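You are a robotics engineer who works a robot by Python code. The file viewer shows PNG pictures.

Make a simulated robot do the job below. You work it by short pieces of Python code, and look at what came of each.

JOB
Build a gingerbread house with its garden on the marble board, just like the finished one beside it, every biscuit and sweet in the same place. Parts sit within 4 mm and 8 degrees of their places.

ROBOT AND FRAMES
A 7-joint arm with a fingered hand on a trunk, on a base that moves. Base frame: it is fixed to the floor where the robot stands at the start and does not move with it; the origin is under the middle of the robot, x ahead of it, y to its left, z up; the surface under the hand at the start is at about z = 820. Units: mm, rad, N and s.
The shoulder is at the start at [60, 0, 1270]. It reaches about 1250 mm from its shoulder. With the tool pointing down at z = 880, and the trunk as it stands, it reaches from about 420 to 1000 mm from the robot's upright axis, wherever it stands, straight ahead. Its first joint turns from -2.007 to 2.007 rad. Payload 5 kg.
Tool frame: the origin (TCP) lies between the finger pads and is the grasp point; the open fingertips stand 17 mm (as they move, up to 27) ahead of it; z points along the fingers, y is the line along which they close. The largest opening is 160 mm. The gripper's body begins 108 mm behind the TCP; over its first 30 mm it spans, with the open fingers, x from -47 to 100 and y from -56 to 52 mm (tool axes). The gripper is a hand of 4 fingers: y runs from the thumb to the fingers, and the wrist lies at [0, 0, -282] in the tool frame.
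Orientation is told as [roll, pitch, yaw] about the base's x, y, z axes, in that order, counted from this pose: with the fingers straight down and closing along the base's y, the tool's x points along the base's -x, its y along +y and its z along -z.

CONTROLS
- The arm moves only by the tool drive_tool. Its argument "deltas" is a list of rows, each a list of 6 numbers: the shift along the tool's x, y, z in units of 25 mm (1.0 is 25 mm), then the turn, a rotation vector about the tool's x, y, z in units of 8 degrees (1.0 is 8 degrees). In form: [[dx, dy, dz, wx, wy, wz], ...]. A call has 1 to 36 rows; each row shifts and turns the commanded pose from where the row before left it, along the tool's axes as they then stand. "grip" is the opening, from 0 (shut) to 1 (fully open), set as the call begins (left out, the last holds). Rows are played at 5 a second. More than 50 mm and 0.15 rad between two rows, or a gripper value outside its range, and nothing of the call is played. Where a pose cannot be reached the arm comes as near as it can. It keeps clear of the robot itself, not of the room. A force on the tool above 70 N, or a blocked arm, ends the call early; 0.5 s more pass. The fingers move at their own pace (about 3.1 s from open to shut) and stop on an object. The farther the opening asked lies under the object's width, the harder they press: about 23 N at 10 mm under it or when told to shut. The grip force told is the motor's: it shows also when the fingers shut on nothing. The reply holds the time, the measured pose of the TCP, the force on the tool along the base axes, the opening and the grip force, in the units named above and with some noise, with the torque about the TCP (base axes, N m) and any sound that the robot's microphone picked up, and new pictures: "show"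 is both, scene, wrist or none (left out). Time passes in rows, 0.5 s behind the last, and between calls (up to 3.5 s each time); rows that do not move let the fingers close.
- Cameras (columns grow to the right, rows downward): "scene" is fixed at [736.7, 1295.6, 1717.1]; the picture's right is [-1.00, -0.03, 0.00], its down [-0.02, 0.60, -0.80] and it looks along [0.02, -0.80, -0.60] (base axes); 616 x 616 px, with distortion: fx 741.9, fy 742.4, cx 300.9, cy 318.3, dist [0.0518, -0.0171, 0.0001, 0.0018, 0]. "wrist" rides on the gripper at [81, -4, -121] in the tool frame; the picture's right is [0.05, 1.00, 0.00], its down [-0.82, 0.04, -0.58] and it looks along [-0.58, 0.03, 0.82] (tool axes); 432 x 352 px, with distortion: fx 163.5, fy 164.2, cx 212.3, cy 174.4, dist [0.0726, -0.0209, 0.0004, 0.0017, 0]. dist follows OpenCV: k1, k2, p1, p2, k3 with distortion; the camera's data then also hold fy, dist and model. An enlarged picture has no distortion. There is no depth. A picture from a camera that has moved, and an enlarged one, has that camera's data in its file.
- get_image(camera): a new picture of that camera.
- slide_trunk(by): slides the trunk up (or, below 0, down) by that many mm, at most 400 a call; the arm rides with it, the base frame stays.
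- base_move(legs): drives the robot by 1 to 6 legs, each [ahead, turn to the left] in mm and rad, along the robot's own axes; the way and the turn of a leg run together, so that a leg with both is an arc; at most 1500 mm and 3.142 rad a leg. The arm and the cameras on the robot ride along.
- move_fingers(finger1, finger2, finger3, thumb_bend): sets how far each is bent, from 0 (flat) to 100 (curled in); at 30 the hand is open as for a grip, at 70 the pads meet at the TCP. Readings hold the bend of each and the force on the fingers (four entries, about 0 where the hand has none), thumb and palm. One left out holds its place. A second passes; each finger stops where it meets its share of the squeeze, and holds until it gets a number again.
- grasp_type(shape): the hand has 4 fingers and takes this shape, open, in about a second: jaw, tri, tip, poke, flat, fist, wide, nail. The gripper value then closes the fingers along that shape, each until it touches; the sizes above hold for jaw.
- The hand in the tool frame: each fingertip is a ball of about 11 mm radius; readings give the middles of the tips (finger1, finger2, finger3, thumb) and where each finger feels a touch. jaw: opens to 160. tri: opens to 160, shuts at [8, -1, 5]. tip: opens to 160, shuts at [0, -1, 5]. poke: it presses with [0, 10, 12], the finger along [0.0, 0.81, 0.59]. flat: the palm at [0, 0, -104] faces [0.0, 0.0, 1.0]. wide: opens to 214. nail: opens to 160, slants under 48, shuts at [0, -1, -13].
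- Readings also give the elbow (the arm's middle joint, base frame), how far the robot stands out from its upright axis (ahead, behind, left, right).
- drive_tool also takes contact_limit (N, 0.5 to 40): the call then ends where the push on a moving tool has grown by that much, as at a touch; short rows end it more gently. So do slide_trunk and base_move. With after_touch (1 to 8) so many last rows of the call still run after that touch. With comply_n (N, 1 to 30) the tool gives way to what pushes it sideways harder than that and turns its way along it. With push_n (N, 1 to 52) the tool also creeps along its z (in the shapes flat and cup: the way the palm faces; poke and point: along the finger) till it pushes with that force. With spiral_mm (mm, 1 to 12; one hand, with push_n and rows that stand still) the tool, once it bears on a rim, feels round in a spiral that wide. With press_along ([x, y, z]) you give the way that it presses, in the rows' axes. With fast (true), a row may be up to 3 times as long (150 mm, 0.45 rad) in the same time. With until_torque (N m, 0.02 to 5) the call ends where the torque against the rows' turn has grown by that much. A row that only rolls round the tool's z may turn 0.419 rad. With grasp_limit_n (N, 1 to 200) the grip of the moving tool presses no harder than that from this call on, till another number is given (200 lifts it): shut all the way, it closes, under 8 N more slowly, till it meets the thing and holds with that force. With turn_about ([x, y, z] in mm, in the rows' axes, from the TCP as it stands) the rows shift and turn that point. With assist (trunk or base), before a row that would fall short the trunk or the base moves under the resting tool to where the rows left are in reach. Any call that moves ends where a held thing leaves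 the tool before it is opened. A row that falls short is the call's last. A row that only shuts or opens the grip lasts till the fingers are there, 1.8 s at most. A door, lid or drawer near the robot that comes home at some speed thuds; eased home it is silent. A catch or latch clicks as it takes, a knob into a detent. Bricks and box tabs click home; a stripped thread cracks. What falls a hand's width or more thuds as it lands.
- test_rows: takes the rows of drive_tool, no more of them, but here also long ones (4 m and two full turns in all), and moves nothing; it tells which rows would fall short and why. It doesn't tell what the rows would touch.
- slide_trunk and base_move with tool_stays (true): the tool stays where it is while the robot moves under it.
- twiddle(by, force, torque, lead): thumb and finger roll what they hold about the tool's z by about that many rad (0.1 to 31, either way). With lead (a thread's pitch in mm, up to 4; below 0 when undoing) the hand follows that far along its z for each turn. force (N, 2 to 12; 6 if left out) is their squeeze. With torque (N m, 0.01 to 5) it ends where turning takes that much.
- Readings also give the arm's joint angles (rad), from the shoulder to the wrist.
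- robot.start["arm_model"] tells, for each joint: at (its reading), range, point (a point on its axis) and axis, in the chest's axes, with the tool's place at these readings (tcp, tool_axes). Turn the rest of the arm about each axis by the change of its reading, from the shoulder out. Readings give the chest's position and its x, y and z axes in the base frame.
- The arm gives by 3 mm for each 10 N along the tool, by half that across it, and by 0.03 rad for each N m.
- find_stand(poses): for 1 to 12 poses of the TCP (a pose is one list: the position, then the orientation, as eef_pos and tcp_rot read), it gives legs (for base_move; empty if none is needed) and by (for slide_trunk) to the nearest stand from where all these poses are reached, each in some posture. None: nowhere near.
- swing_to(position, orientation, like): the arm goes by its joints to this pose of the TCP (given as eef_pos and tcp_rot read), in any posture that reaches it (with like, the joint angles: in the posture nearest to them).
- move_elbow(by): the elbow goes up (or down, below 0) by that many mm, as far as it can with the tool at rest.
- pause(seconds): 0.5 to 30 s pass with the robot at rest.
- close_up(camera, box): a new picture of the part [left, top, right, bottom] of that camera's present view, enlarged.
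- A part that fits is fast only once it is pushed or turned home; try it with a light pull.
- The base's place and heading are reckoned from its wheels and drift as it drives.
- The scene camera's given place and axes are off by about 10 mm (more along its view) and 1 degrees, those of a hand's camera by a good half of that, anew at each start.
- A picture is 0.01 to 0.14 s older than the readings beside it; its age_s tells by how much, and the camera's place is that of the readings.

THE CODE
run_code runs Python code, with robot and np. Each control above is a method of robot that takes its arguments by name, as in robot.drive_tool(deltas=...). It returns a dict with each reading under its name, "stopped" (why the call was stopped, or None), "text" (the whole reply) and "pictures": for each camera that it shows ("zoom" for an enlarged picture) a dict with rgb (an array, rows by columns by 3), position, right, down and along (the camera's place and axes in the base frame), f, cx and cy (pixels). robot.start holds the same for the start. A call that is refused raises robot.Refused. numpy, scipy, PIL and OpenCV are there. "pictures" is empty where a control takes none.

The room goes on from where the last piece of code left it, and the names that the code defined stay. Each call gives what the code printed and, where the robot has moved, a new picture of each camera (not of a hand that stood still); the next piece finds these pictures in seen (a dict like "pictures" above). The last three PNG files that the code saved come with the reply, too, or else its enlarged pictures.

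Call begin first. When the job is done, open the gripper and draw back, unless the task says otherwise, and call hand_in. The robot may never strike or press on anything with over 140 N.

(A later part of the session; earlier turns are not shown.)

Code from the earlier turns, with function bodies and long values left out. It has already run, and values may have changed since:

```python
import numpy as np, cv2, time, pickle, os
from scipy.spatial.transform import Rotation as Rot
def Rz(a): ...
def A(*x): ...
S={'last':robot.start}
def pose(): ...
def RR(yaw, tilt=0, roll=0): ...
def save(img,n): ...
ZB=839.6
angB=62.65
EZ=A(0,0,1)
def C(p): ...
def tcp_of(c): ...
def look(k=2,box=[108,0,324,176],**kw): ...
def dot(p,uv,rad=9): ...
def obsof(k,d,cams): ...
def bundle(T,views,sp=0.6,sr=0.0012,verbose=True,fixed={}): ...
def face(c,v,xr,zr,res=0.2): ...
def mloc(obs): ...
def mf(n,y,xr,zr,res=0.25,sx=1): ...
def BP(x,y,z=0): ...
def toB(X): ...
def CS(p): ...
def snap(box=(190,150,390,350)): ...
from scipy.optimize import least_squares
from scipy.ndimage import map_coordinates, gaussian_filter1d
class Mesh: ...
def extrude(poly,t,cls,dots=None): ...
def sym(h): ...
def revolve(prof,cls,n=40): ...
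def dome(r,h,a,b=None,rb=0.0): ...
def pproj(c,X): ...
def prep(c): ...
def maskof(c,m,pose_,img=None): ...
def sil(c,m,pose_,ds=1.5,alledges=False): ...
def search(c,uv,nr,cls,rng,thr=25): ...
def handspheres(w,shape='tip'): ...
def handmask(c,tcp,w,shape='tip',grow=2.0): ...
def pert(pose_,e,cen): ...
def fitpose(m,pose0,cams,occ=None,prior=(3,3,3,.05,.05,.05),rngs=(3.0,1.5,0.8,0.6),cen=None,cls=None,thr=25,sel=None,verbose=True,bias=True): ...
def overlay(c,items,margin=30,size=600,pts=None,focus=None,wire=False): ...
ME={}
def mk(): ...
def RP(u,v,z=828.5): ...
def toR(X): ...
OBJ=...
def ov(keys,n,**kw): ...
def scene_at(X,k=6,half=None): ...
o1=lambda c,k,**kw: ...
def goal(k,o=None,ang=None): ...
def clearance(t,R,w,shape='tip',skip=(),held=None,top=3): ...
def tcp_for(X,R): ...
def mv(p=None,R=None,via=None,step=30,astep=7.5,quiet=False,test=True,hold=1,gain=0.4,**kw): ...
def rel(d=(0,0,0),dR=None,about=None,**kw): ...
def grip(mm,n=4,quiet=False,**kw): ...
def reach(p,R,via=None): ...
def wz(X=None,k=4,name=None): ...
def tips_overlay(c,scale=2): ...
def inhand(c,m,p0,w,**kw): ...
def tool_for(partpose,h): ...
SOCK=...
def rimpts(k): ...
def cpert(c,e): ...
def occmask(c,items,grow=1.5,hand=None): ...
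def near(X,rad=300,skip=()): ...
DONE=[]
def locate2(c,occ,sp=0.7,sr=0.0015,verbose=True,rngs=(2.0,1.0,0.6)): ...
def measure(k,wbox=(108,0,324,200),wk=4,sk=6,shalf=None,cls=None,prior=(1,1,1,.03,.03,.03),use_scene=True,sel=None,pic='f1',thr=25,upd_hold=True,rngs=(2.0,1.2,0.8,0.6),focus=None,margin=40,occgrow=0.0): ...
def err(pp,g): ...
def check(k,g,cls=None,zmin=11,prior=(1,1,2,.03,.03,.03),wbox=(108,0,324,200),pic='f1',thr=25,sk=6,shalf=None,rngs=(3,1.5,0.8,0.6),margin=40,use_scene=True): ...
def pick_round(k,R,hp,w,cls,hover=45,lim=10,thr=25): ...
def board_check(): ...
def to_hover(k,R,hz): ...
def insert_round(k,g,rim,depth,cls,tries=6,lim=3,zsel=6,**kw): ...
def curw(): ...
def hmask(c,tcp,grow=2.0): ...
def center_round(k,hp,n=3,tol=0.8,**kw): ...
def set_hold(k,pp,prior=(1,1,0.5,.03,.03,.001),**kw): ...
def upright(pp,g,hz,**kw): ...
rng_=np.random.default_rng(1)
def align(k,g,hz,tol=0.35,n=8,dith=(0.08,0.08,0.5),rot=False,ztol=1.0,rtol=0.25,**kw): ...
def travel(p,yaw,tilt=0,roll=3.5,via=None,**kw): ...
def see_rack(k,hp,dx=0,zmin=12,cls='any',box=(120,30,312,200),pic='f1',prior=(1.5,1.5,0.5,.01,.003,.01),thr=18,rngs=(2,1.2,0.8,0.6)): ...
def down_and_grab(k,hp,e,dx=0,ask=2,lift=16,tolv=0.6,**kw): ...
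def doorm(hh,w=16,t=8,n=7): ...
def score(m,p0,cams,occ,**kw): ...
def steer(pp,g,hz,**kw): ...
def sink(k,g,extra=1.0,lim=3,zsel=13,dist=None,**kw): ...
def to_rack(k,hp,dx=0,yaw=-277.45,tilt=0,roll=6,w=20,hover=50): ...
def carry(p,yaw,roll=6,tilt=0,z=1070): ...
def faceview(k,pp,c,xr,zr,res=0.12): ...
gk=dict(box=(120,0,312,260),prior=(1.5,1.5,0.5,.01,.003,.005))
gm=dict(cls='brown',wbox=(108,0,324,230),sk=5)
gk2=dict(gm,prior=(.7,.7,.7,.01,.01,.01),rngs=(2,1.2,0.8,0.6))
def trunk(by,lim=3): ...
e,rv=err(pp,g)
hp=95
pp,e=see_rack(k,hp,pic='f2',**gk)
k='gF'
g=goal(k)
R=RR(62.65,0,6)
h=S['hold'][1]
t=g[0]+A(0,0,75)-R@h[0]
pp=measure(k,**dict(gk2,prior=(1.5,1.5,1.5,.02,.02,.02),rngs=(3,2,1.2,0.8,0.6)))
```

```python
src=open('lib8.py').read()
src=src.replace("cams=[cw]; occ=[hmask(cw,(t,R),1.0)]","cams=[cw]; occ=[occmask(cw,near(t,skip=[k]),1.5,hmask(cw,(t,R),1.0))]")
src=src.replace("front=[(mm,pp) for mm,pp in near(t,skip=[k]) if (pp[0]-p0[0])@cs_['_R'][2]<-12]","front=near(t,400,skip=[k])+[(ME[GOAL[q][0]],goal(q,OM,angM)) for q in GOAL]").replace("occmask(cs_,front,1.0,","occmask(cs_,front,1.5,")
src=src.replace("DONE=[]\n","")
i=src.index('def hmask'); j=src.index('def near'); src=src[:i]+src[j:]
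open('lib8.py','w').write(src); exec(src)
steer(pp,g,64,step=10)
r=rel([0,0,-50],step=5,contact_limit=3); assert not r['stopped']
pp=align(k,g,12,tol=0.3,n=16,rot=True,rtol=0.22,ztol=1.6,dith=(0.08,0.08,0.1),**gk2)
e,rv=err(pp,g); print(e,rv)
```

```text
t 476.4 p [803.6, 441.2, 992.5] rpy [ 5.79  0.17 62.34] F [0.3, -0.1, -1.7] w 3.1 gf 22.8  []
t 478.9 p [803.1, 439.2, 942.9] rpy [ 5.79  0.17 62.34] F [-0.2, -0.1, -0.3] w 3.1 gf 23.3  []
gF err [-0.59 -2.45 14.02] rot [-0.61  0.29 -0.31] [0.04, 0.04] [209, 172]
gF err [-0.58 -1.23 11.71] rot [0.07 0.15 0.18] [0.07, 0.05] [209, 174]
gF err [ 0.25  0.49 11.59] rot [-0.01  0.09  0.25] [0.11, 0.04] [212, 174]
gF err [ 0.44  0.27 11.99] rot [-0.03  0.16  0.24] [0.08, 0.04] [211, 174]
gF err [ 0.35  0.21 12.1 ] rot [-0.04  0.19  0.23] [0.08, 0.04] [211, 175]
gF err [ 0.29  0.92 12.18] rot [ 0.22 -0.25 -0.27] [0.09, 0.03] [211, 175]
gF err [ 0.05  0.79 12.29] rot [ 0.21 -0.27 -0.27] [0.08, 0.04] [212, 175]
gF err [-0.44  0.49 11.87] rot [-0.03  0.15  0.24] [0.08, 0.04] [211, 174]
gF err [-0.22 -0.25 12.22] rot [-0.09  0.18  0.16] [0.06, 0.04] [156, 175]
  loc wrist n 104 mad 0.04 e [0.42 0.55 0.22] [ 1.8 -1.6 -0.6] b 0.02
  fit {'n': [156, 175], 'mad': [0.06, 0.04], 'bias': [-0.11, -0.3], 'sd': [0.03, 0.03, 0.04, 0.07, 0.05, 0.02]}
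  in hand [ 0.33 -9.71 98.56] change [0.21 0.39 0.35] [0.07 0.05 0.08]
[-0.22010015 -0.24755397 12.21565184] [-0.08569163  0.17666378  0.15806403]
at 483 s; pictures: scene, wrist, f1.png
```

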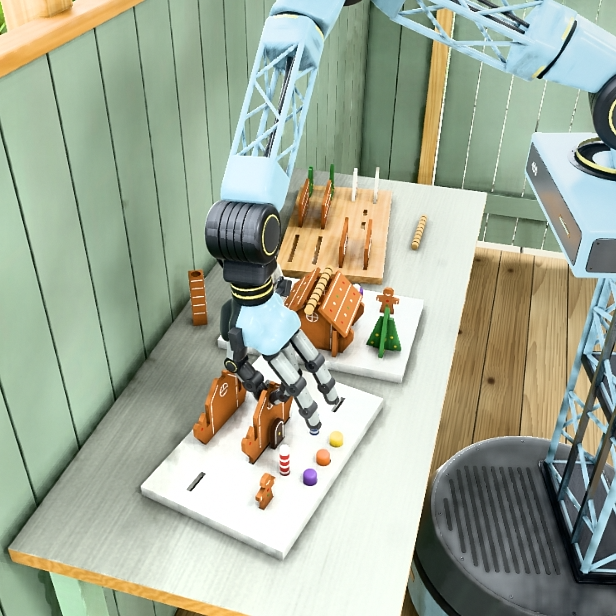

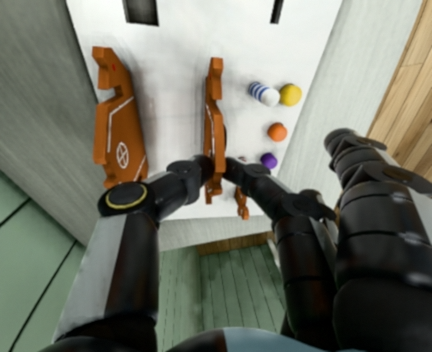

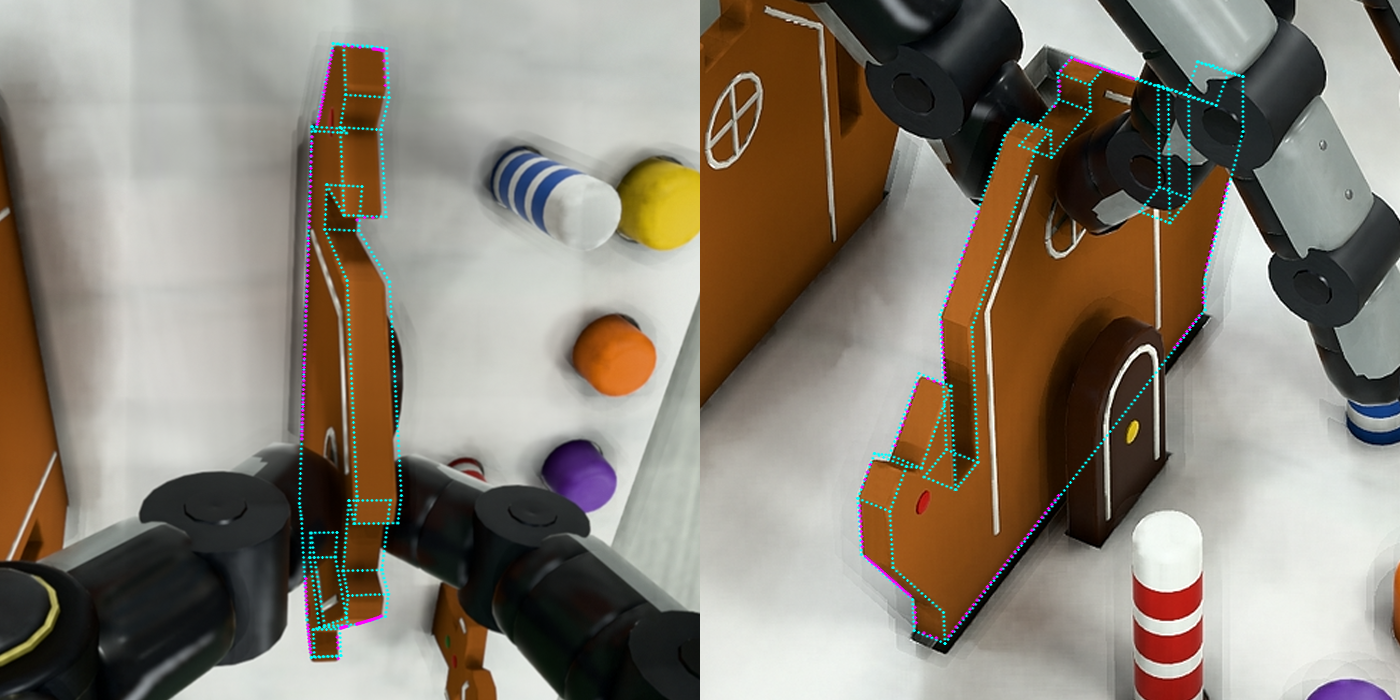

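```python
r=trunk(-6)
pp=measure(k,**dict(gk2,sel=lambda P:P[:,2]>12),pic='f2'); e,rv=err(pp,g); print(e,rv)
if e[2]<8.5 and not r['stopped']:
    r=trunk(-(e[2]+0.3))
    pp=measure(k,**dict(gk2,sel=lambda P:P[:,2]>12),pic=None); e,rv=err(pp,g); print(e,rv)
    if e[2]<1.5:
        grip(20,n=5); r=trunk(12.5,lim=None); rel([0,0,40],step=8); DONE.append(k)
        pp=check(k,g,cls='brown',zmin=13,wbox=(108,0,324,230),sk=5,rngs=(2,1.2,0.8,0.6))
```

```text
t 484.2 p [804.0, 440.1, 934.6] rpy [6.530e+00 6.000e-02 6.285e+01] F [1.1, 0.1, -0.2] w 3.1 gf 23.0  []
   chest 1309.2 -> 1303.4 [0.202, 1.121, 0.911, 1.81, -1.035, 0.86, -1.466]
  loc wrist n 108 mad 0.03 e [ 0.05 -0.42 -0.19] [ 1.6  0.  -0.6] b 0.12
  fit {'n': [149, 118], 'mad': [0.07, 0.05], 'bias': [-0.46, -0.3], 'sd': [0.02, 0.03, 0.05, 0.08, 0.06, 0.03]}
  in hand [ 2.000e-02 -1.000e+01  9.811e+01] change [-0.31 -0.29 -0.45] [-0.14  0.    0.01]
[-0.04287175 -0.40847923  6.42796553] [0.00887894 0.24178422 0.15822821]
t 485.5 p [803.1, 441.0, 928.1] rpy [6.530e+00 6.000e-02 6.285e+01] F [0.0, 0.7, 1.3] w 3.1 gf 22.8 STOP:the force on the tool changed by as much as was asked; the commanded pose is now the measured one []
   chest 1303.4 -> 1297.6 [0.202, 1.122, 0.911, 1.81, -1.035, 0.86, -1.466]
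  loc wrist n 109 mad 0.03 e [-0.09 -0.19 -0.04] [ 0.9  0.2 -1.4] b 0.08
  fit {'n': [148, 118], 'mad': [0.07, 0.07], 'bias': [-0.45, -0.34], 'sd': [0.02, 0.03, 0.05, 0.08, 0.06, 0.03]}
  in hand [-3.000e-02 -9.870e+00  9.799e+01] change [-0.05  0.13 -0.11] [-0.05 -0.08  0.01]
[ 0.13761693 -0.45819315  0.08384073] [0.06753055 0.10868434 0.14415567]
t 487.4 p [803.1, 441.0, 927.8] rpy [6.530e+00 6.000e-02 6.285e+01] F [-0.3, -0.4, -0.5] w 18.9 gf 0.0  []
t 488.2 p [803.6, 441.8, 941.4] rpy [6.530e+00 6.000e-02 6.285e+01] F [-0.6, -0.7, 0.5] w 18.9 gf 0.0  []
   chest 1297.5 -> 1307.3 [0.202, 1.119, 0.913, 1.81, -1.031, 0.862, -1.468]
t 489.5 p [802.9, 440.6, 981.2] rpy [6.470e+00 6.000e-02 6.285e+01] F [0.8, 0.3, 0.3] w 18.8 gf 0.1  []
  loc wrist n 128 mad 0.04 e [-0.31 -0.48 -0.25] [ 1.4  0.1 -0.3] b -0.00
  fit {'n': [169, 177], 'mad': [0.13, 0.06], 'bias': [-0.47, -0.33], 'sd': [0.02, 0.03, 0.05, 0.06, 0.05, 0.03]}
gF off goal [ 0.05 -0.43  0.  ] deg [-0.19  0.13  0.12]
at 490 s; pictures: scene, wrist, f2.png, f1.png
```

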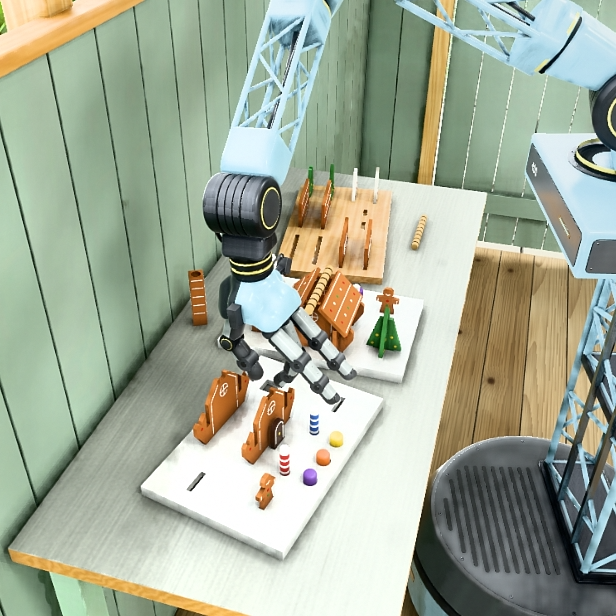

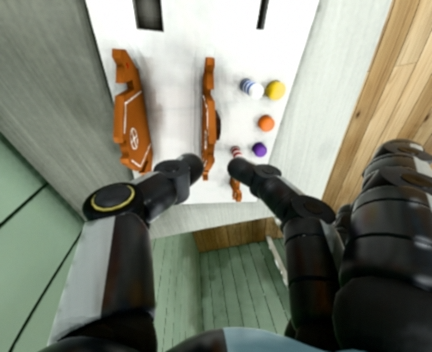

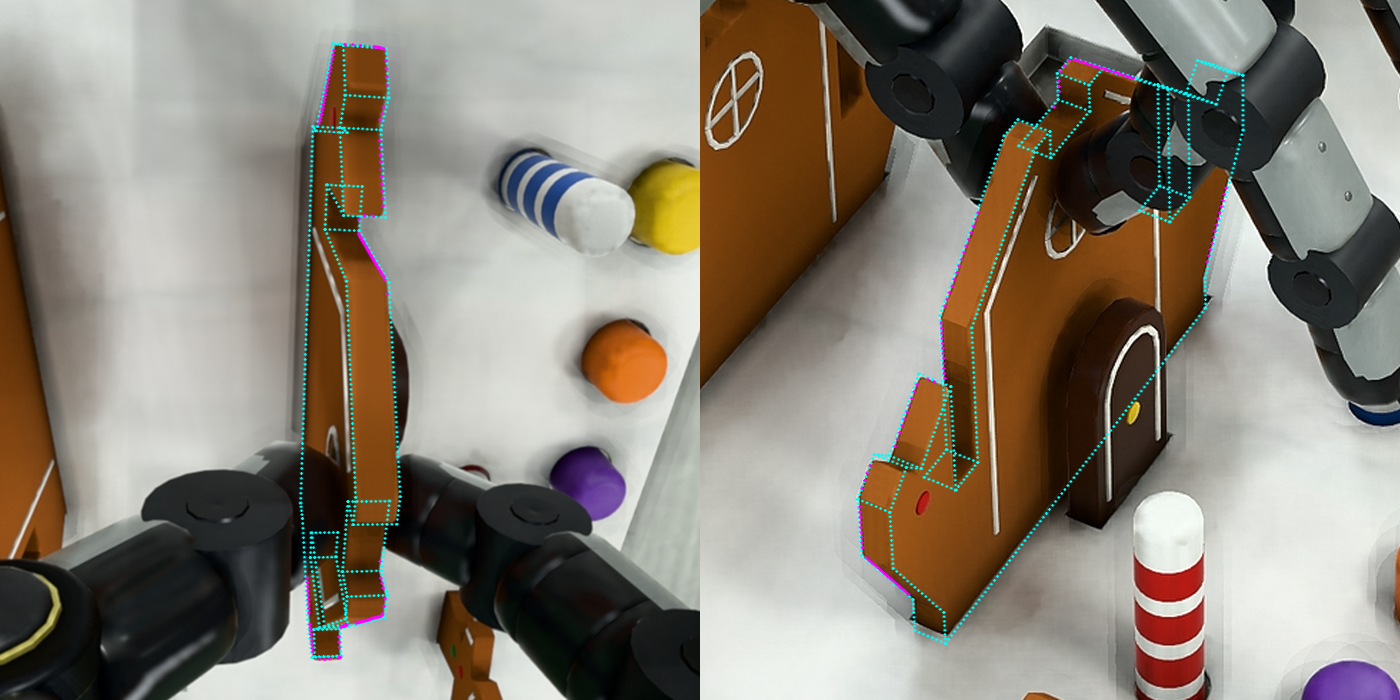

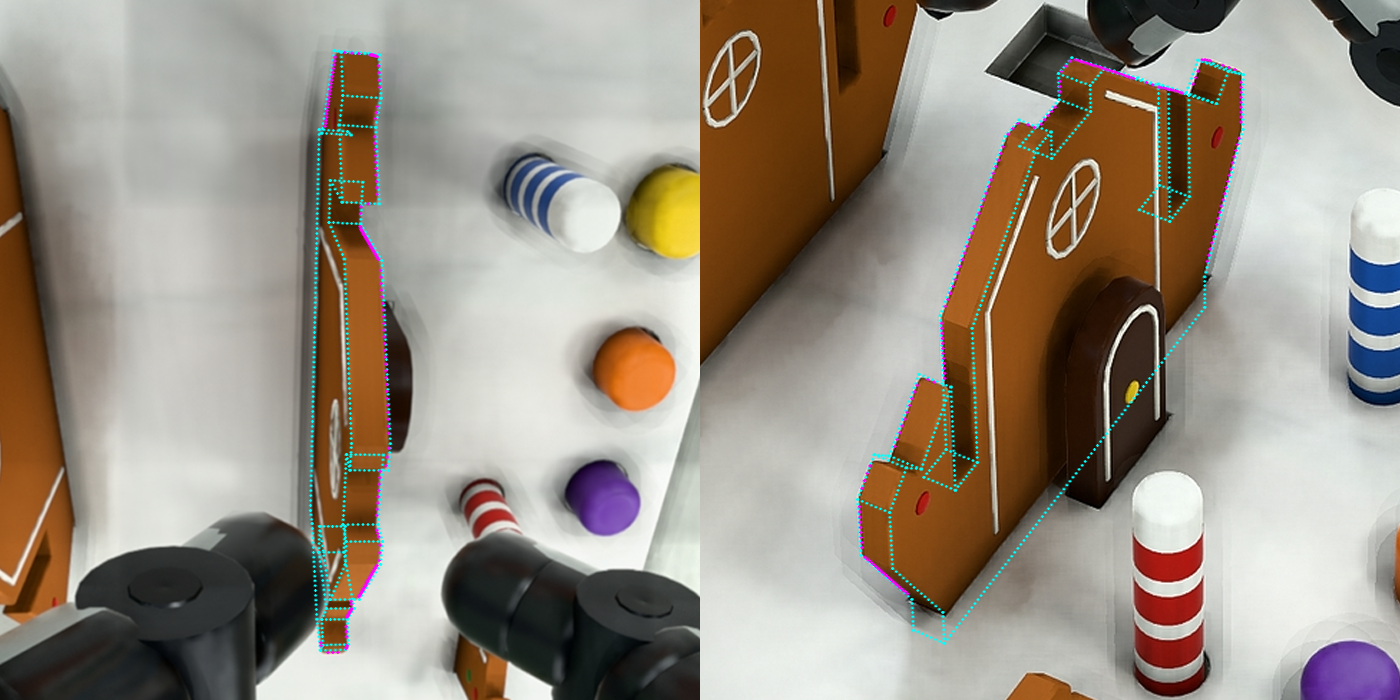

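```python
hp=53
for k in('w1','w2'):
    for yaw in(-97.45,-277.45):
        R=RR(yaw,0,6); p=OBJ[k][1]; t=tcp_for(p[0]+A(0,0,hp),R); print(k,yaw,clearance(t,R,18,skip=[k],top=4))
for k,yaw in(('wR',-27.35),('wL',-207.35)):
    R=RR(yaw,0,6); t=tcp_for(goal(k)[0]+A(0,0,hp),R); print(k,yaw,clearance(t,R,20,top=5))
k='w1'; to_rack(k,hp,yaw=-97.45,w=18)
pp,e=see_rack(k,hp,pic='f2',**gk)
```

```text
w1 -97.45 [(5.0, 'w2', 0), (25.9, 'rack', 1), (41.2, 'table', 1), (56.8, 'r3', 6)]
w1 -277.45 [(0.6, 'w2', 1), (25.9, 'rack', 1), (41.2, 'table', 1), (52.5, 'roll', 6)]
w2 -97.45 [(0.6, 'w1', 1), (25.9, 'rack', 1), (41.2, 'table', 1), (56.9, 'r4', 6)]
w2 -277.45 [(5.0, 'w1', 0), (25.9, 'rack', 1), (41.2, 'table', 1), (75.6, 'roll', 6)]
wR -27.35 [(25.7, 'gB', 1), (25.9, 'gF', 1), (34.3, 'board', 1), (44.2, 'door', 1), (52.2, 'table', 1)]
wL -207.35 [(25.6, 'gB', 1), (25.9, 'gF', 1), (34.3, 'board', 1), (41.5, 'MrL', 2), (44.0, 'door', 1)]
clear [(5.0, 'w2', 0), (25.9, 'rack', 1), (41.2, 'table', 1), (56.8, 'r3', 6)]
t 496.1 p [611.1, -148.6, 1049.6] rpy [  6.19   0.   -97.57] F [-0.1, -0.1, 0.3] w 17.5 gf 0.0  []
   joints [1.038, 0.463, 0.386, 2.347, -0.394, 0.29, -0.201] elbow [377.4, -67.6, 1739.4]
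t 497.5 p [609.5, -149.3, 936.6] rpy [  6.19   0.   -97.46] F [-0.3, 0.3, 0.1] w 17.7 gf 0.0  []
  fit {'n': [160], 'mad': [0.05], 'bias': [-0.19], 'sd': [0.08, 0.11, 0.32, 0.16, 0.12, 0.03]}
w1 seen off [-0.29  0.68 -0.64] [-0.02 -0.19 -0.2 ] pinch off (u,v,z) [ 0.16  1.52 49.9 ] tool yaw [ 6.13e+00  7.00e-02 -9.76e+01]
at 497 s; pictures: scene, wrist, f2.png
```

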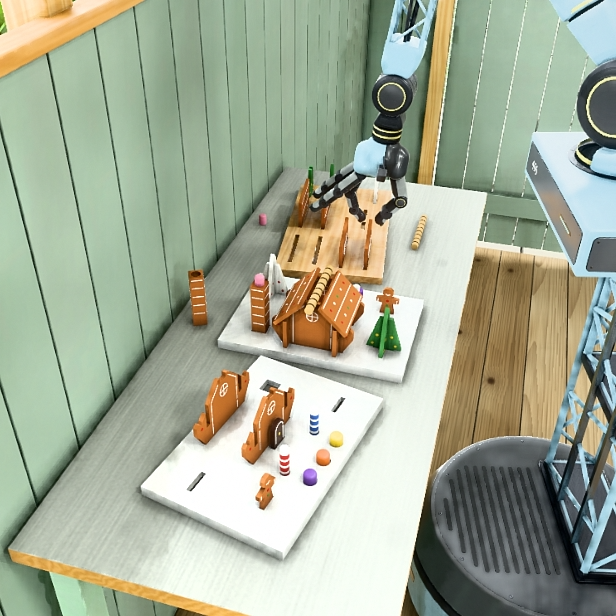

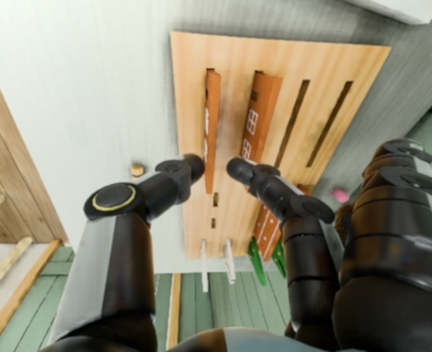

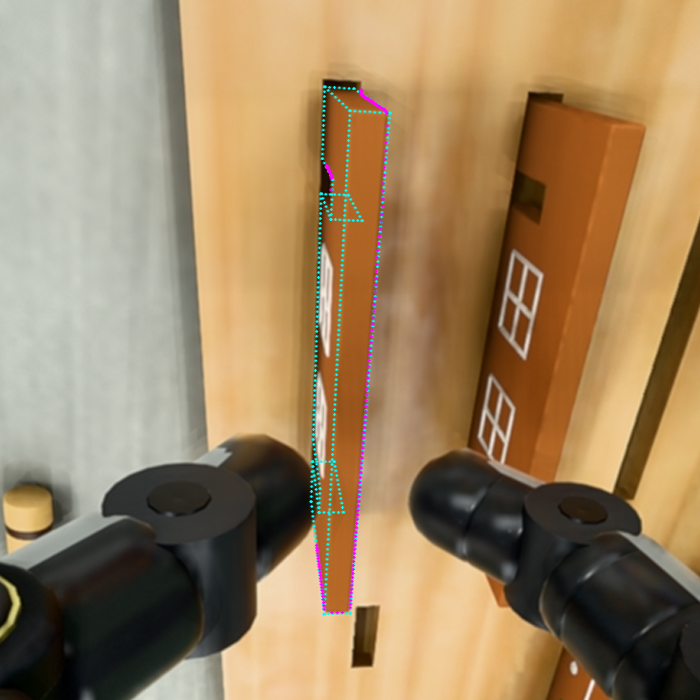

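```python
r=down_and_grab(k,hp,e,**gk)
OBJ['wR']=OBJ.pop('w1'); k='wR'; S['hold']=(k,S['hold'][1]); g=goal(k)
rel([0,0,80],step=15)
R=RR(-27.35,0,6); h=S['hold'][1]; t=g[0]+A(0,0,125)-R@h[0]
carry(t,-27.35,z=1070)
pp=measure(k,prior=(2,2,2,.02,.02,.02),rngs=(3,1.5,0.8,0.6),**gm); print(err(pp,g))
save(faceview(k,pp,S['cams'][1],(-80,80),(-8,75),res=0.15),'f2')
```

```text
t 499.9 p [612.3, -149.2, 886.6] rpy [  6.13   0.   -97.52] F [0.5, -1.1, -0.5] w 17.7 gf 0.1  []
  fit {'n': [168], 'mad': [0.05], 'bias': [-0.23], 'sd': [0.09, 0.13, 0.46, 0.16, 0.11, 0.04]}
w1 seen off [ 0.3  -0.83 -0.55] [-0.1  -0.   -0.04] pinch off (u,v,z) [ 0.43 -2.02 -1.1 ] tool yaw [  6.13   0.   -97.46]
  fit {'n': [168], 'mad': [0.03], 'bias': [-0.18], 'sd': [0.09, 0.11, 0.25, 0.13, 0.11, 0.04]}
w1 seen off [-0.1   0.28 -0.66] [-0.04  0.03 -0.06] pinch off (u,v,z) [-0.16 -0.1   0.75] tool yaw [ 6.140e+00 -3.000e-02 -9.746e+01]
t 503.3 p [609.6, -149.3, 886.2] rpy [  6.25   0.   -97.46] F [1.6, -0.6, 1.1] w 2.6 gf 22.8  []
[0.1, 20.5, 0.0, 0.1, 20.4, 0.0] [None, [-0.5, 2.7, 5.1], None, [-0.1, -4.9, 4.5]] [25.0, 70.0, 25.0, 69.0] [0.02, -0.16, 0.16]
  fit {'n': [151], 'mad': [0.05], 'bias': [-0.13], 'sd': [0.08, 0.11, 0.23, 0.13, 0.11, 0.03]}
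w1 seen off [-0.3   0.31 -0.04] [-0.03  0.22 -0.17] pinch off (u,v,z) [ 0.01 -0.25 -0.09] tool yaw [ 6.110e+00 -2.000e-02 -9.746e+01]
hold [-0.19 -5.85 57.59]
t 505.4 p [611.3, -148.0, 903.3] rpy [  6.25   0.   -97.46] F [-0.4, 0.4, -0.3] w 2.6 gf 23.0  []
[0.0, 20.4, 0.0, 0.1, 20.5, 0.0] [None, [-0.1, 3.1, 4.9], None, [0.4, -4.8, 4.2]]
t 507.2 p [612.5, -148.6, 982.9] rpy [  6.13   0.   -97.46] F [0.0, -0.5, -0.4] w 2.6 gf 22.2  []
t 513.7 p [863.1, 461.1, 1069.2] rpy [  6.19  -0.11 -27.56] F [0.3, -0.2, -0.2] w 2.6 gf 22.3  []
   joints [0.044, 0.791, 0.682, 1.772, -0.639, 0.716, -0.155] elbow [620.1, 157.8, 1639.6]
t 514.7 p [864.5, 462.6, 1022.2] rpy [  6.07   0.06 -27.5 ] F [0.5, 0.0, -0.1] w 2.6 gf 22.8  []
  loc wrist n 135 mad 0.05 e [ 0.25 -0.69  0.02] [-0.4 -1.7 -1.5] b -0.31
  fit {'n': [189, 147], 'mad': [0.04, 0.02], 'bias': [-0.21, -0.44], 'sd': [0.02, 0.02, 0.05, 0.05, 0.04, 0.02]}
  in hand [ 0.06 -6.29 56.51] change [ 0.26 -0.44 -1.08] [ 0.47  0.27 -0.14]
(array([ -0.61688354,   0.55968604, 125.9976144 ]), array([-0.03322863,  0.47139119, -0.16280675]))
at 515 s; pictures: scene, wrist, f1.png, f2.png
```

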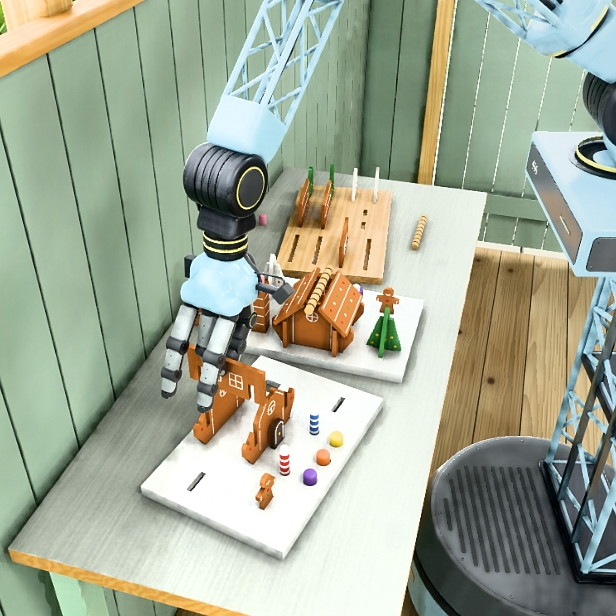

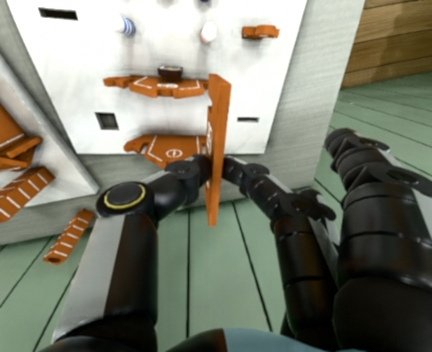

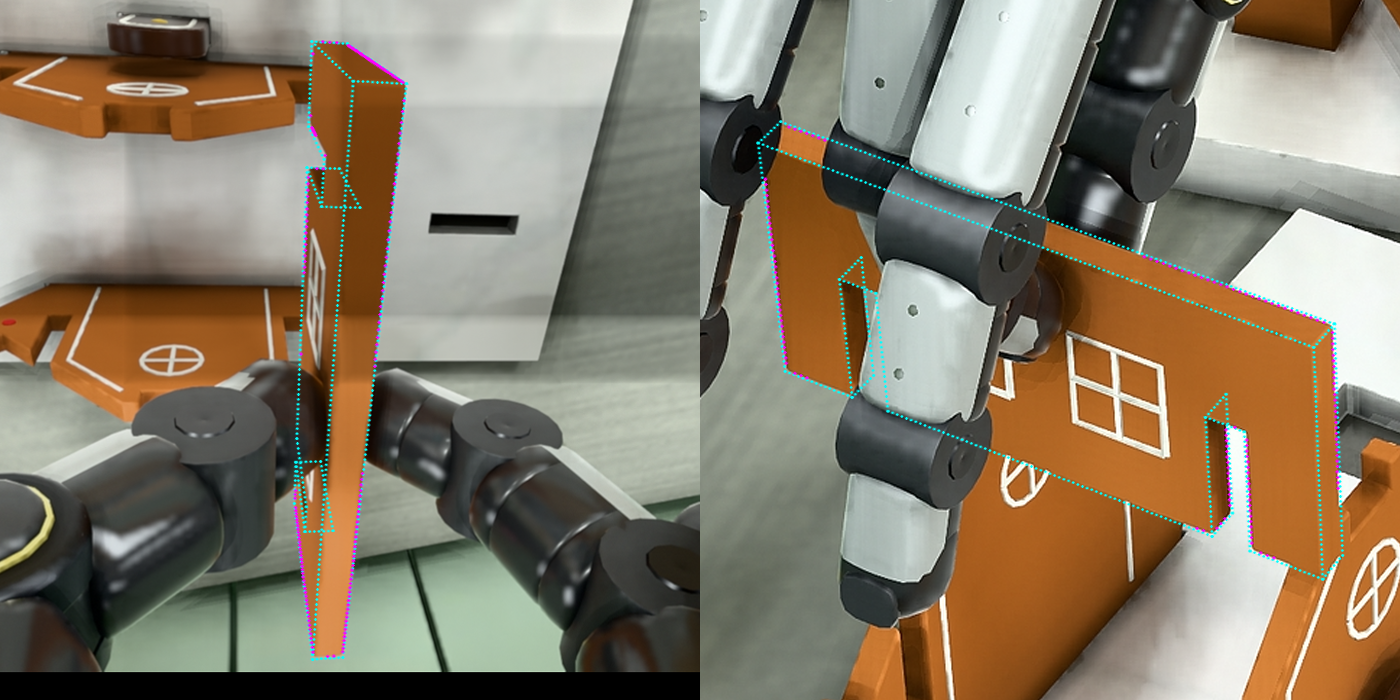

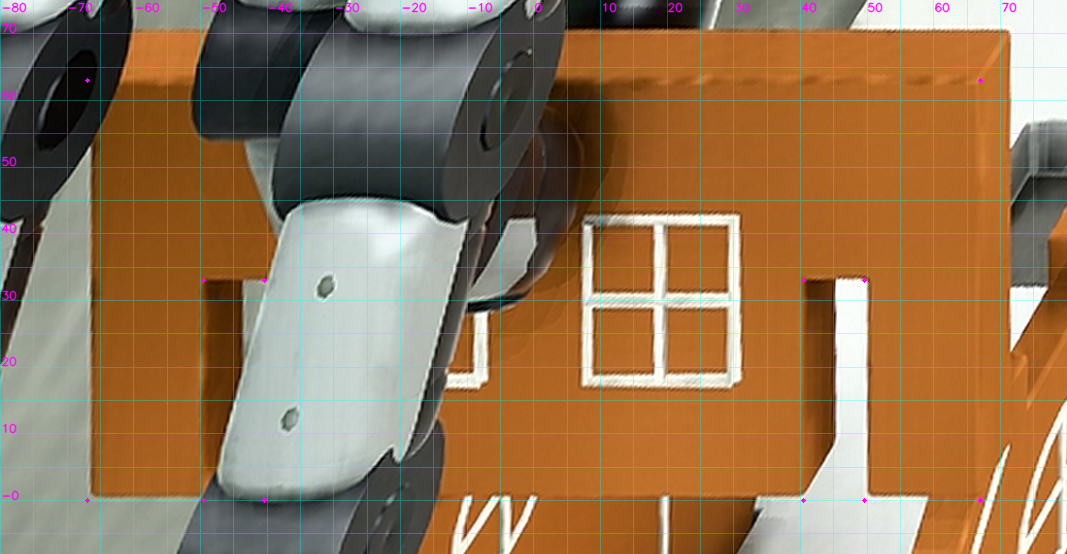

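```python
ME['wall']=extrude(sym([(40.35,0),(40.35,32.5),(49.65,32.5),(49.65,0),(66.9,0),(66.9,62.1)]),8,'brown')
lib9=r'''
REFS=['gF','gB']
def locate3(c,heldk,heldp,hm,sp=0.7,sr=0.0015,rngs=(2.0,1.0,0.6),verbose=True):
    """camera pose from the socket rims, the board's edge and the outlines of parts already placed"""
    c=prep(c); c['_f']=c['rgb'].astype(np.float32); t=c['position']
    held=[(ME[OBJ[heldk][0]],heldp)] if heldk else []
    sk=[heldk] if heldk else []
    occ=occmask(c,near(t,400,skip=sk)+held,2.5,hm)
    refs=[k for k in REFS if k!=heldk]; occr={k:occmask(c,near(t,400,skip=sk+[k])+held,2.0,hm) for k in refs}
    ks=[k for k in SOCK if k not in DONE]
    PN=[rimpts(k) for k in ks]; P=np.vstack([a for a,b in PN]); N=np.vstack([b for a,b in PN]); isb=np.concatenate([[k=='board']*len(a) for k,(a,b) in zip(ks,PN)]); x=np.zeros(8)
    h,w=c['rgb'].shape[:2]
    for rg in rngs:
        q=cpert(c,x); dep=(P-q['position'])@q['_R'][2]; uv=pproj(q,P)
        k=(dep>30)&(uv[:,0]>10)&(uv[:,1]>10)&(uv[:,0]<w-10)&(uv[:,1]<h-10)
        k&=map_coordinates(occ,[uv[:,1],uv[:,0]],order=0,cval=1)==0
        k&=~(isb&(((q['position']-P)*N).sum(1)<0))
        Pk,Nk,uv,sc=P[k],N[k],uv[k],c['f']/dep[k]; D=[]
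        if len(Pk):
            tg=pproj(q,Pk+0.1*np.cross(Nk,EZ))-uv; tg/=np.linalg.norm(tg,axis=1)[:,None]; nr=np.c_[tg[:,1],-tg[:,0]]
            nr*=np.sign(((pproj(q,Pk+0.1*Nk)-uv)*nr).sum(1))[:,None]
            off,ok,st=search(q,uv,nr,'dark',max(2.5,rg*np.median(sc)),22)
            D.append((Pk[ok],(uv+off[:,None]*nr)[ok],nr[ok],sc[ok],np.zeros(ok.sum(),int)))
        for kk in refs:
            m=ME[OBJ[kk][0]]; p=OBJ[kk][1]; Pm,uv,nr=sil(q,m,p,ds=2.5); Pw=Pm@p[1].T+p[0]
            k=(Pw[:,2]>ZB+3)&(map_coordinates(occr[kk],[uv[:,1],uv[:,0]],order=0,cval=1)==0)
            if k.sum()<3: continue
            Pw,uv,nr=Pw[k],uv[k],nr[k]; sc=c['f']/((Pw-q['position'])@q['_R'][2])
            off,ok,st=search(q,uv,nr,m.cls,max(2.5,rg*np.median(sc)),40)
            D.append((Pw[ok],(uv+off[:,None]*nr)[ok],nr[ok],sc[ok],np.ones(ok.sum(),int)))
        Pk,Q,nr,sc,ty=[np.concatenate([d[i] for d in D]) for i in range(5)]
        def f(x,raw=False):
            r=(((pproj(cpert(c,x),Pk)-Q)*nr).sum(1)+x[6+ty])/sc
            if raw: return r
            s0=max(0.12,rg*0.2); r=np.sign(r)*np.sqrt(np.log1p((r/s0)**2))*0.6
            return np.r_[r,x[:3]/sp,x[3:6]/sr,x[6:]/0.6]
        s=least_squares(f,x,x_scale=[1,1,1,.003,.003,.003,1,1]); x=s.x
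    r=np.abs(f(x,True))
    if verbose: print('  loc3 n',(ty==0).sum(),(ty==1).sum(),'mad',[round(float(np.median(r[ty==i])),2) for i in(0,1) if (ty==i).any()],'e',x[:3].round(2),(x[3:6]*1e3).round(1),'b',x[6:].round(2))
    S['locpts']=Q
    return cpert(c,x)
'''
open('lib9.py','w').write(lib9); exec(lib9)
src=open('lib8.py').read()
src=src.replace("cw=locate2(cw,occmask(cw,near(t,skip=[k])+[(m,p0)],2.5,hm))","cw=locate3(cw,k,p0,hm)"); open('lib8.py','w').write(src); exec(src)
wk2=dict(cls='brown',wbox=(70,0,360,250),sk=5,prior=(.5,.5,.5,.006,.006,.006),rngs=(1.5,1.0,0.7))
pp=measure(k,**wk2); print(err(pp,g))
steer(pp,g,80,step=8,contact_limit=3)
gt=(g[0]+Rz(angB)@A(-0.05,-0.1,0),g[1])
pp=align(k,gt,76,tol=0.25,n=14,rot=True,rtol=0.25,ztol=2,dith=(0.08,0.08,0.1),**wk2)
print(err(pp,g))
```

```text
loc3 n 201 172 mad [0.07, 0.08] e [ 0.29 -1.27 -0.09] [ 1.  -1.7 -0.9] b [-0.14 -1.35]
  fit {'n': [199, 146], 'mad': [0.05, 0.03], 'bias': [-0.17, -0.36], 'sd': [0.02, 0.03, 0.06, 0.06, 0.05, 0.02]}
  in hand [ 0.1  -6.16 55.89] change [ 0.04  0.14 -0.61] [-0.05 -0.03  0.02]
(array([ -0.78483868,   0.42384429, 126.47395193]), array([-0.02325379,  0.34744004, -0.15441714]))
t 517.0 p [865.8, 464.9, 975.2] rpy [  6.53   0.23 -27.04] F [0.8, 1.1, -0.3] w 2.6 gf 23.3  []
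wR err [ 2.73  0.6  80.52] rot [ 0.25 -0.08  0.39] [0.04, 0.06] [182, 103]
wR err [ 0.28 -0.16 75.5 ] rot [ 0.24 -0.19 -0.14] [0.05, 0.07] [193, 99]
wR err [-1.27 -0.65 75.23] rot [-0.41  0.08 -0.18] [0.04, 0.06] [189, 100]
wR err [-0.75 -0.2  75.86] rot [-0.42  0.08 -0.14] [0.05, 0.04] [193, 99]
wR err [-0.42  0.61 76.4 ] rot [-0.06 -0.08 -0.13] [0.05, 0.05] [192, 97]
wR err [-0.67  0.26 76.26] rot [-0.08 -0.05 -0.13] [0.05, 0.05] [193, 98]
wR err [ 0.23  1.25 76.18] rot [0.14 0.03 0.24] [0.04, 0.05] [193, 95]
wR err [7.000e-02 1.070e+00 7.618e+01] rot [0.14 0.1  0.22] [0.05, 0.04] [192, 96]
wR err [-0.59  0.34 75.71] rot [0.15 0.1  0.21] [0.05, 0.04] [193, 97]
wR err [-0.37  0.39 76.37] rot [ 0.18  0.1  -0.31] [0.05, 0.05] [193, 99]
wR err [ 5.000e-02 -4.200e-01  7.634e+01] rot [ 0.18  0.24 -0.27] [0.06, 0.11] [195, 100]
wR err [ 0.35 -0.54 76.14] rot [-0.26 -0.13  0.21] [0.05, 0.05] [194, 100]
wR err [-0.1  -0.95 75.71] rot [-0.28 -0.12  0.22] [0.05, 0.07] [193, 102]
wR err [-0.21 -0.91 75.85] rot [-0.27 -0.12  0.22] [0.04, 0.05] [194, 102]
  loc3 n 168 164 mad [0.06, 0.11] e [ 0.56 -0.88 -0.14] [ 1.9 -0.  -1. ] b [-0.09 -1.49]
  fit {'n': [194, 102], 'mad': [0.04, 0.05], 'bias': [-0.12, -0.22], 'sd': [0.03, 0.02, 0.05, 0.06, 0.05, 0.03]}
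  in hand [ 4.000e-02 -6.070e+00  5.604e+01] change [ 0.04 -0.01 -0.22] [ 0.    0.01 -0.  ]
(array([-0.2580157 , -1.00941325, 75.8522676 ]), array([-0.26548716, -0.12154602,  0.22316795]))
at 524 s; pictures: scene, wrist, f1.png
```

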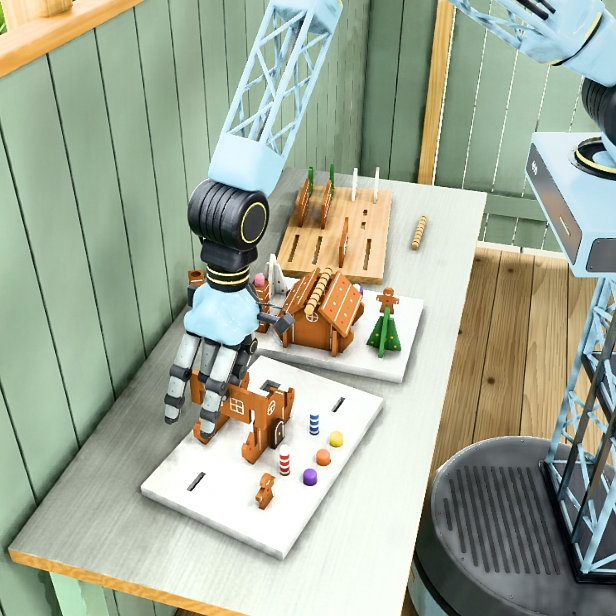

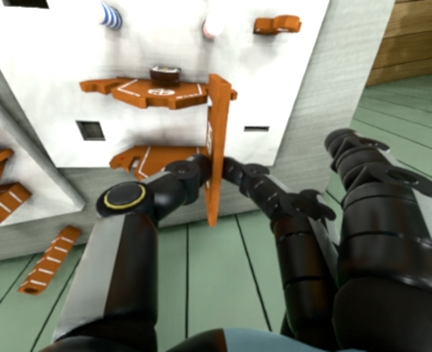

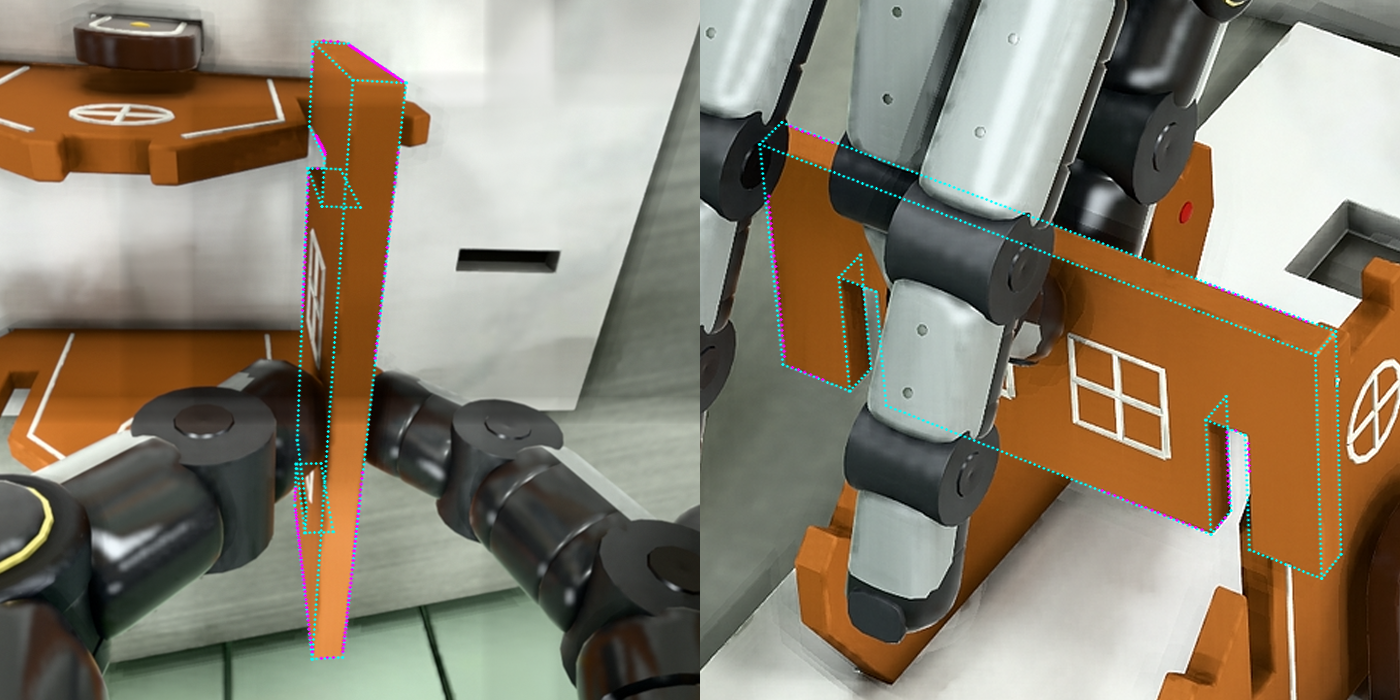

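```python
import io,contextlib
def align2(k,g,hz,good,n=25,dith=(0.2,0.2,0.25),dz=0.5,**kw):
    off=np.zeros(3); acc=[]; dprev=np.eye(3); roff=np.zeros(3); racc=[]; Q=Rz(angB); jit=np.zeros(3)
    for i in range(n):
        buf=io.StringIO()
        with contextlib.redirect_stdout(buf): pp=measure(k,**kw)
        e,rv=err(pp,g); ok=good(e,rv) and abs(e[2]-hz)<2.5
        print(k,'err',e.round(2).tolist(),'rot',rv.round(2).tolist(),S['fitinfo']['mad'],S['fitinfo']['n'],'OK' if ok else '')
        if ok or i==n-1: print(buf.getvalue(),end=''); return pp,ok
        ee=e-A(0,0,hz)
        if np.linalg.norm(ee)>2.5: acc=[]
        acc.append(ee-off); new=-np.mean(acc[-8:],0)+rng_.uniform(-1,1,3)*A(0.1,0.1,dz); d=new-off; off=new
        racc.append(rv-roff); newr=-np.mean(racc[-8:],0)+rng_.uniform(-1,1,3)*A(dith); dR=Rot.from_rotvec(Q@(newr-roff),degrees=True).as_matrix(); roff=newr
        rel(Q@d,dR=dR,about=pp[0]+(S['cmd'][0]-S['tcpv'][0]),quiet=True,step=10)
def good_wall(e,rv): return abs(e[0])+45*abs(np.radians(rv[2]))<0.47 and abs(e[1])<0.32 and abs(rv[1])<0.45
pp,ok=align2(k,gt,76,good_wall,**wk2)
```

```text
wR err [-0.21, -0.91, 75.86] rot [-0.27, -0.12, 0.22] [0.05, 0.05] [194, 102] 
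wR err [-0.68, 0.4, 75.5] rot [0.15, 0.11, -0.26] [0.05, 0.05] [193, 97] 
wR err [-0.53, 0.58, 76.34] rot [0.19, 0.16, -0.28] [0.05, 0.05] [194, 97] 
wR err [-0.05, 0.56, 76.54] rot [0.18, 0.17, 0.25] [0.05, 0.05] [194, 99] 
wR err [0.61, 0.37, 75.45] rot [0.41, -0.28, -0.27] [0.05, 0.06] [195, 100] 
wR err [0.44, 0.34, 75.63] rot [0.42, -0.26, -0.27] [0.05, 0.05] [195, 100] 
wR err [0.42, 0.34, 75.6] rot [0.43, -0.26, -0.27] [0.05, 0.06] [195, 100] 
wR err [0.46, 0.93, 75.8] rot [0.4, -0.3, 0.25] [0.05, 0.06] [194, 95] 
wR err [1.19, 1.05, 76.04] rot [-0.22, -0.06, 0.19] [0.05, 0.06] [193, 97] 
wR err [0.61, 0.13, 76.56] rot [-0.24, -0.01, 0.23] [0.05, 0.04] [195, 100] 
wR err [0.76, -0.08, 76.09] rot [-0.26, -0.04, 0.23] [0.05, 0.07] [194, 99] 
wR err [-0.06, -0.71, 75.64] rot [-0.27, -0.08, -0.28] [0.05, 0.06] [195, 99] 
wR err [0.58, 0.15, 75.97] rot [-0.04, 0.06, 0.09] [0.05, 0.05] [193, 99] 
wR err [-0.82, -0.01, 75.5] rot [-0.06, 0.08, 0.06] [0.05, 0.05] [191, 99] 
wR err [-0.54, 0.08, 75.15] rot [-0.05, 0.1, 0.07] [0.05, 0.05] [193, 99] 
wR err [-0.29, 0.12, 75.72] rot [-0.05, 0.11, 0.08] [0.05, 0.05] [193, 99] OK
  loc3 n 168 162 mad [0.05, 0.12] e [0.01 0.35 0.66] [2.3 0.4 0.6] b [-0.1  -1.49]
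  fit {'n': [193, 99], 'mad': [0.05, 0.05], 'bias': [-0.12, -0.2], 'sd': [0.03, 0.02, 0.05, 0.06, 0.06, 0.03]}
  in hand [ 0.06 -6.11 56.13] change [ 0.01 -0.02  0.06] [ 0.02  0.01 -0.  ]
at 533 s; pictures: scene, wrist, f1.png
```

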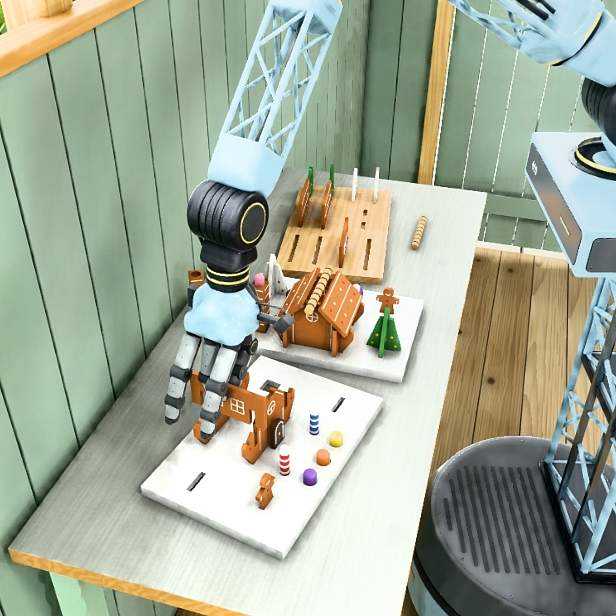

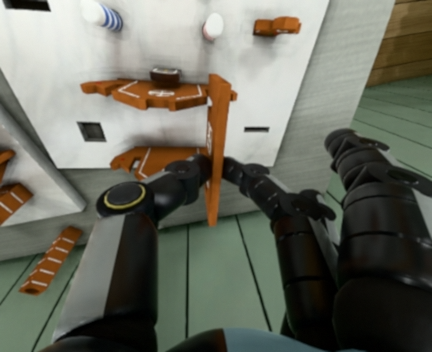

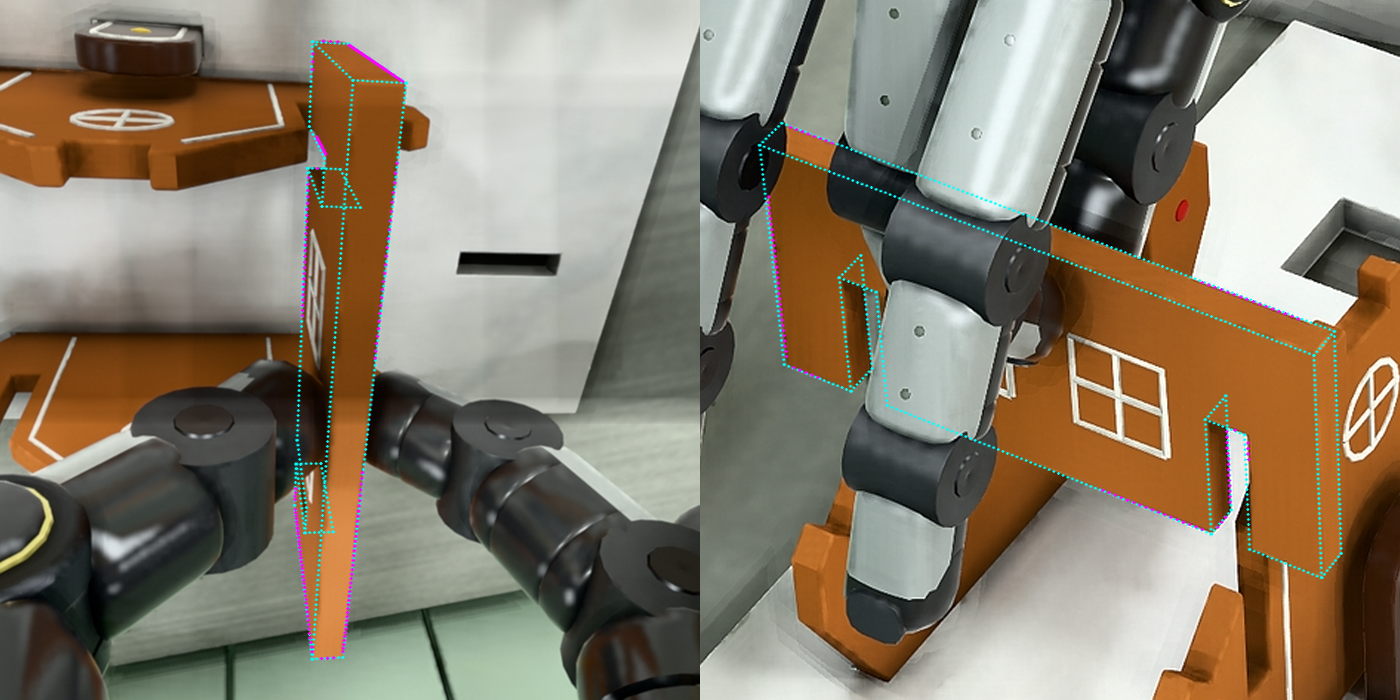

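```python
def lower_stages(k,g,zs,kw,lim=2.5):
    for z in zs:
        e,rv=err(OBJ[k][1],g); r=trunk(z-e[2],lim=lim)
        buf=io.StringIO()
        with contextlib.redirect_stdout(buf): pp=measure(k,**kw)
        e,rv=err(pp,g); print('   ->',k,e.round(2),rv.round(2),S['fitinfo']['mad'],S['fitinfo']['n'],'hold',S['hold'][1][0].round(2))
        if r['stopped']: break
    return pp,e,r
pp,e,r=lower_stages(k,g,[55,36,24],wk2)
```

```text
t 535.1 p [864.3, 463.6, 952.1] rpy [  6.25   0.06 -27.33] F [0.1, 0.0, -1.1] w 2.6 gf 23.6  []
   chest 1309.4 -> 1290.6 [-0.026, 0.922, 0.583, 1.759, -0.735, 0.588, -0.094]
   -> wR [1.000e-02 3.000e-02 5.522e+01] [-0.03  0.09  0.08] [0.03, 0.04] [183, 79] hold [ 5.00e-02 -6.07e+00  5.59e+01]
t 537.0 p [863.5, 462.0, 930.1] rpy [  6.25   0.06 -27.33] F [-0.7, -0.6, -0.8] w 2.6 gf 23.1  []
   chest 1290.6 -> 1271.1 [-0.028, 0.922, 0.579, 1.759, -0.733, 0.586, -0.096]
   -> wR [-0.43 -0.4  35.52] [0.02 0.2  0.07] [0.03, 0.03] [159, 80] hold [ 0.09 -6.09 55.78]
t 538.2 p [865.5, 462.4, 919.8] rpy [  6.25   0.06 -27.33] F [0.7, 0.4, -0.7] w 2.6 gf 22.7  []
   chest 1271.1 -> 1259.2 [-0.026, 0.92, 0.579, 1.759, -0.73, 0.586, -0.098]
   -> wR [-0.47 -0.48 25.12] [0.01 0.06 0.07] [0.03, 0.03] [140, 72] hold [ 0.14 -5.97 55.86]
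at 538 s; pictures: scene, wrist, f1.png
```

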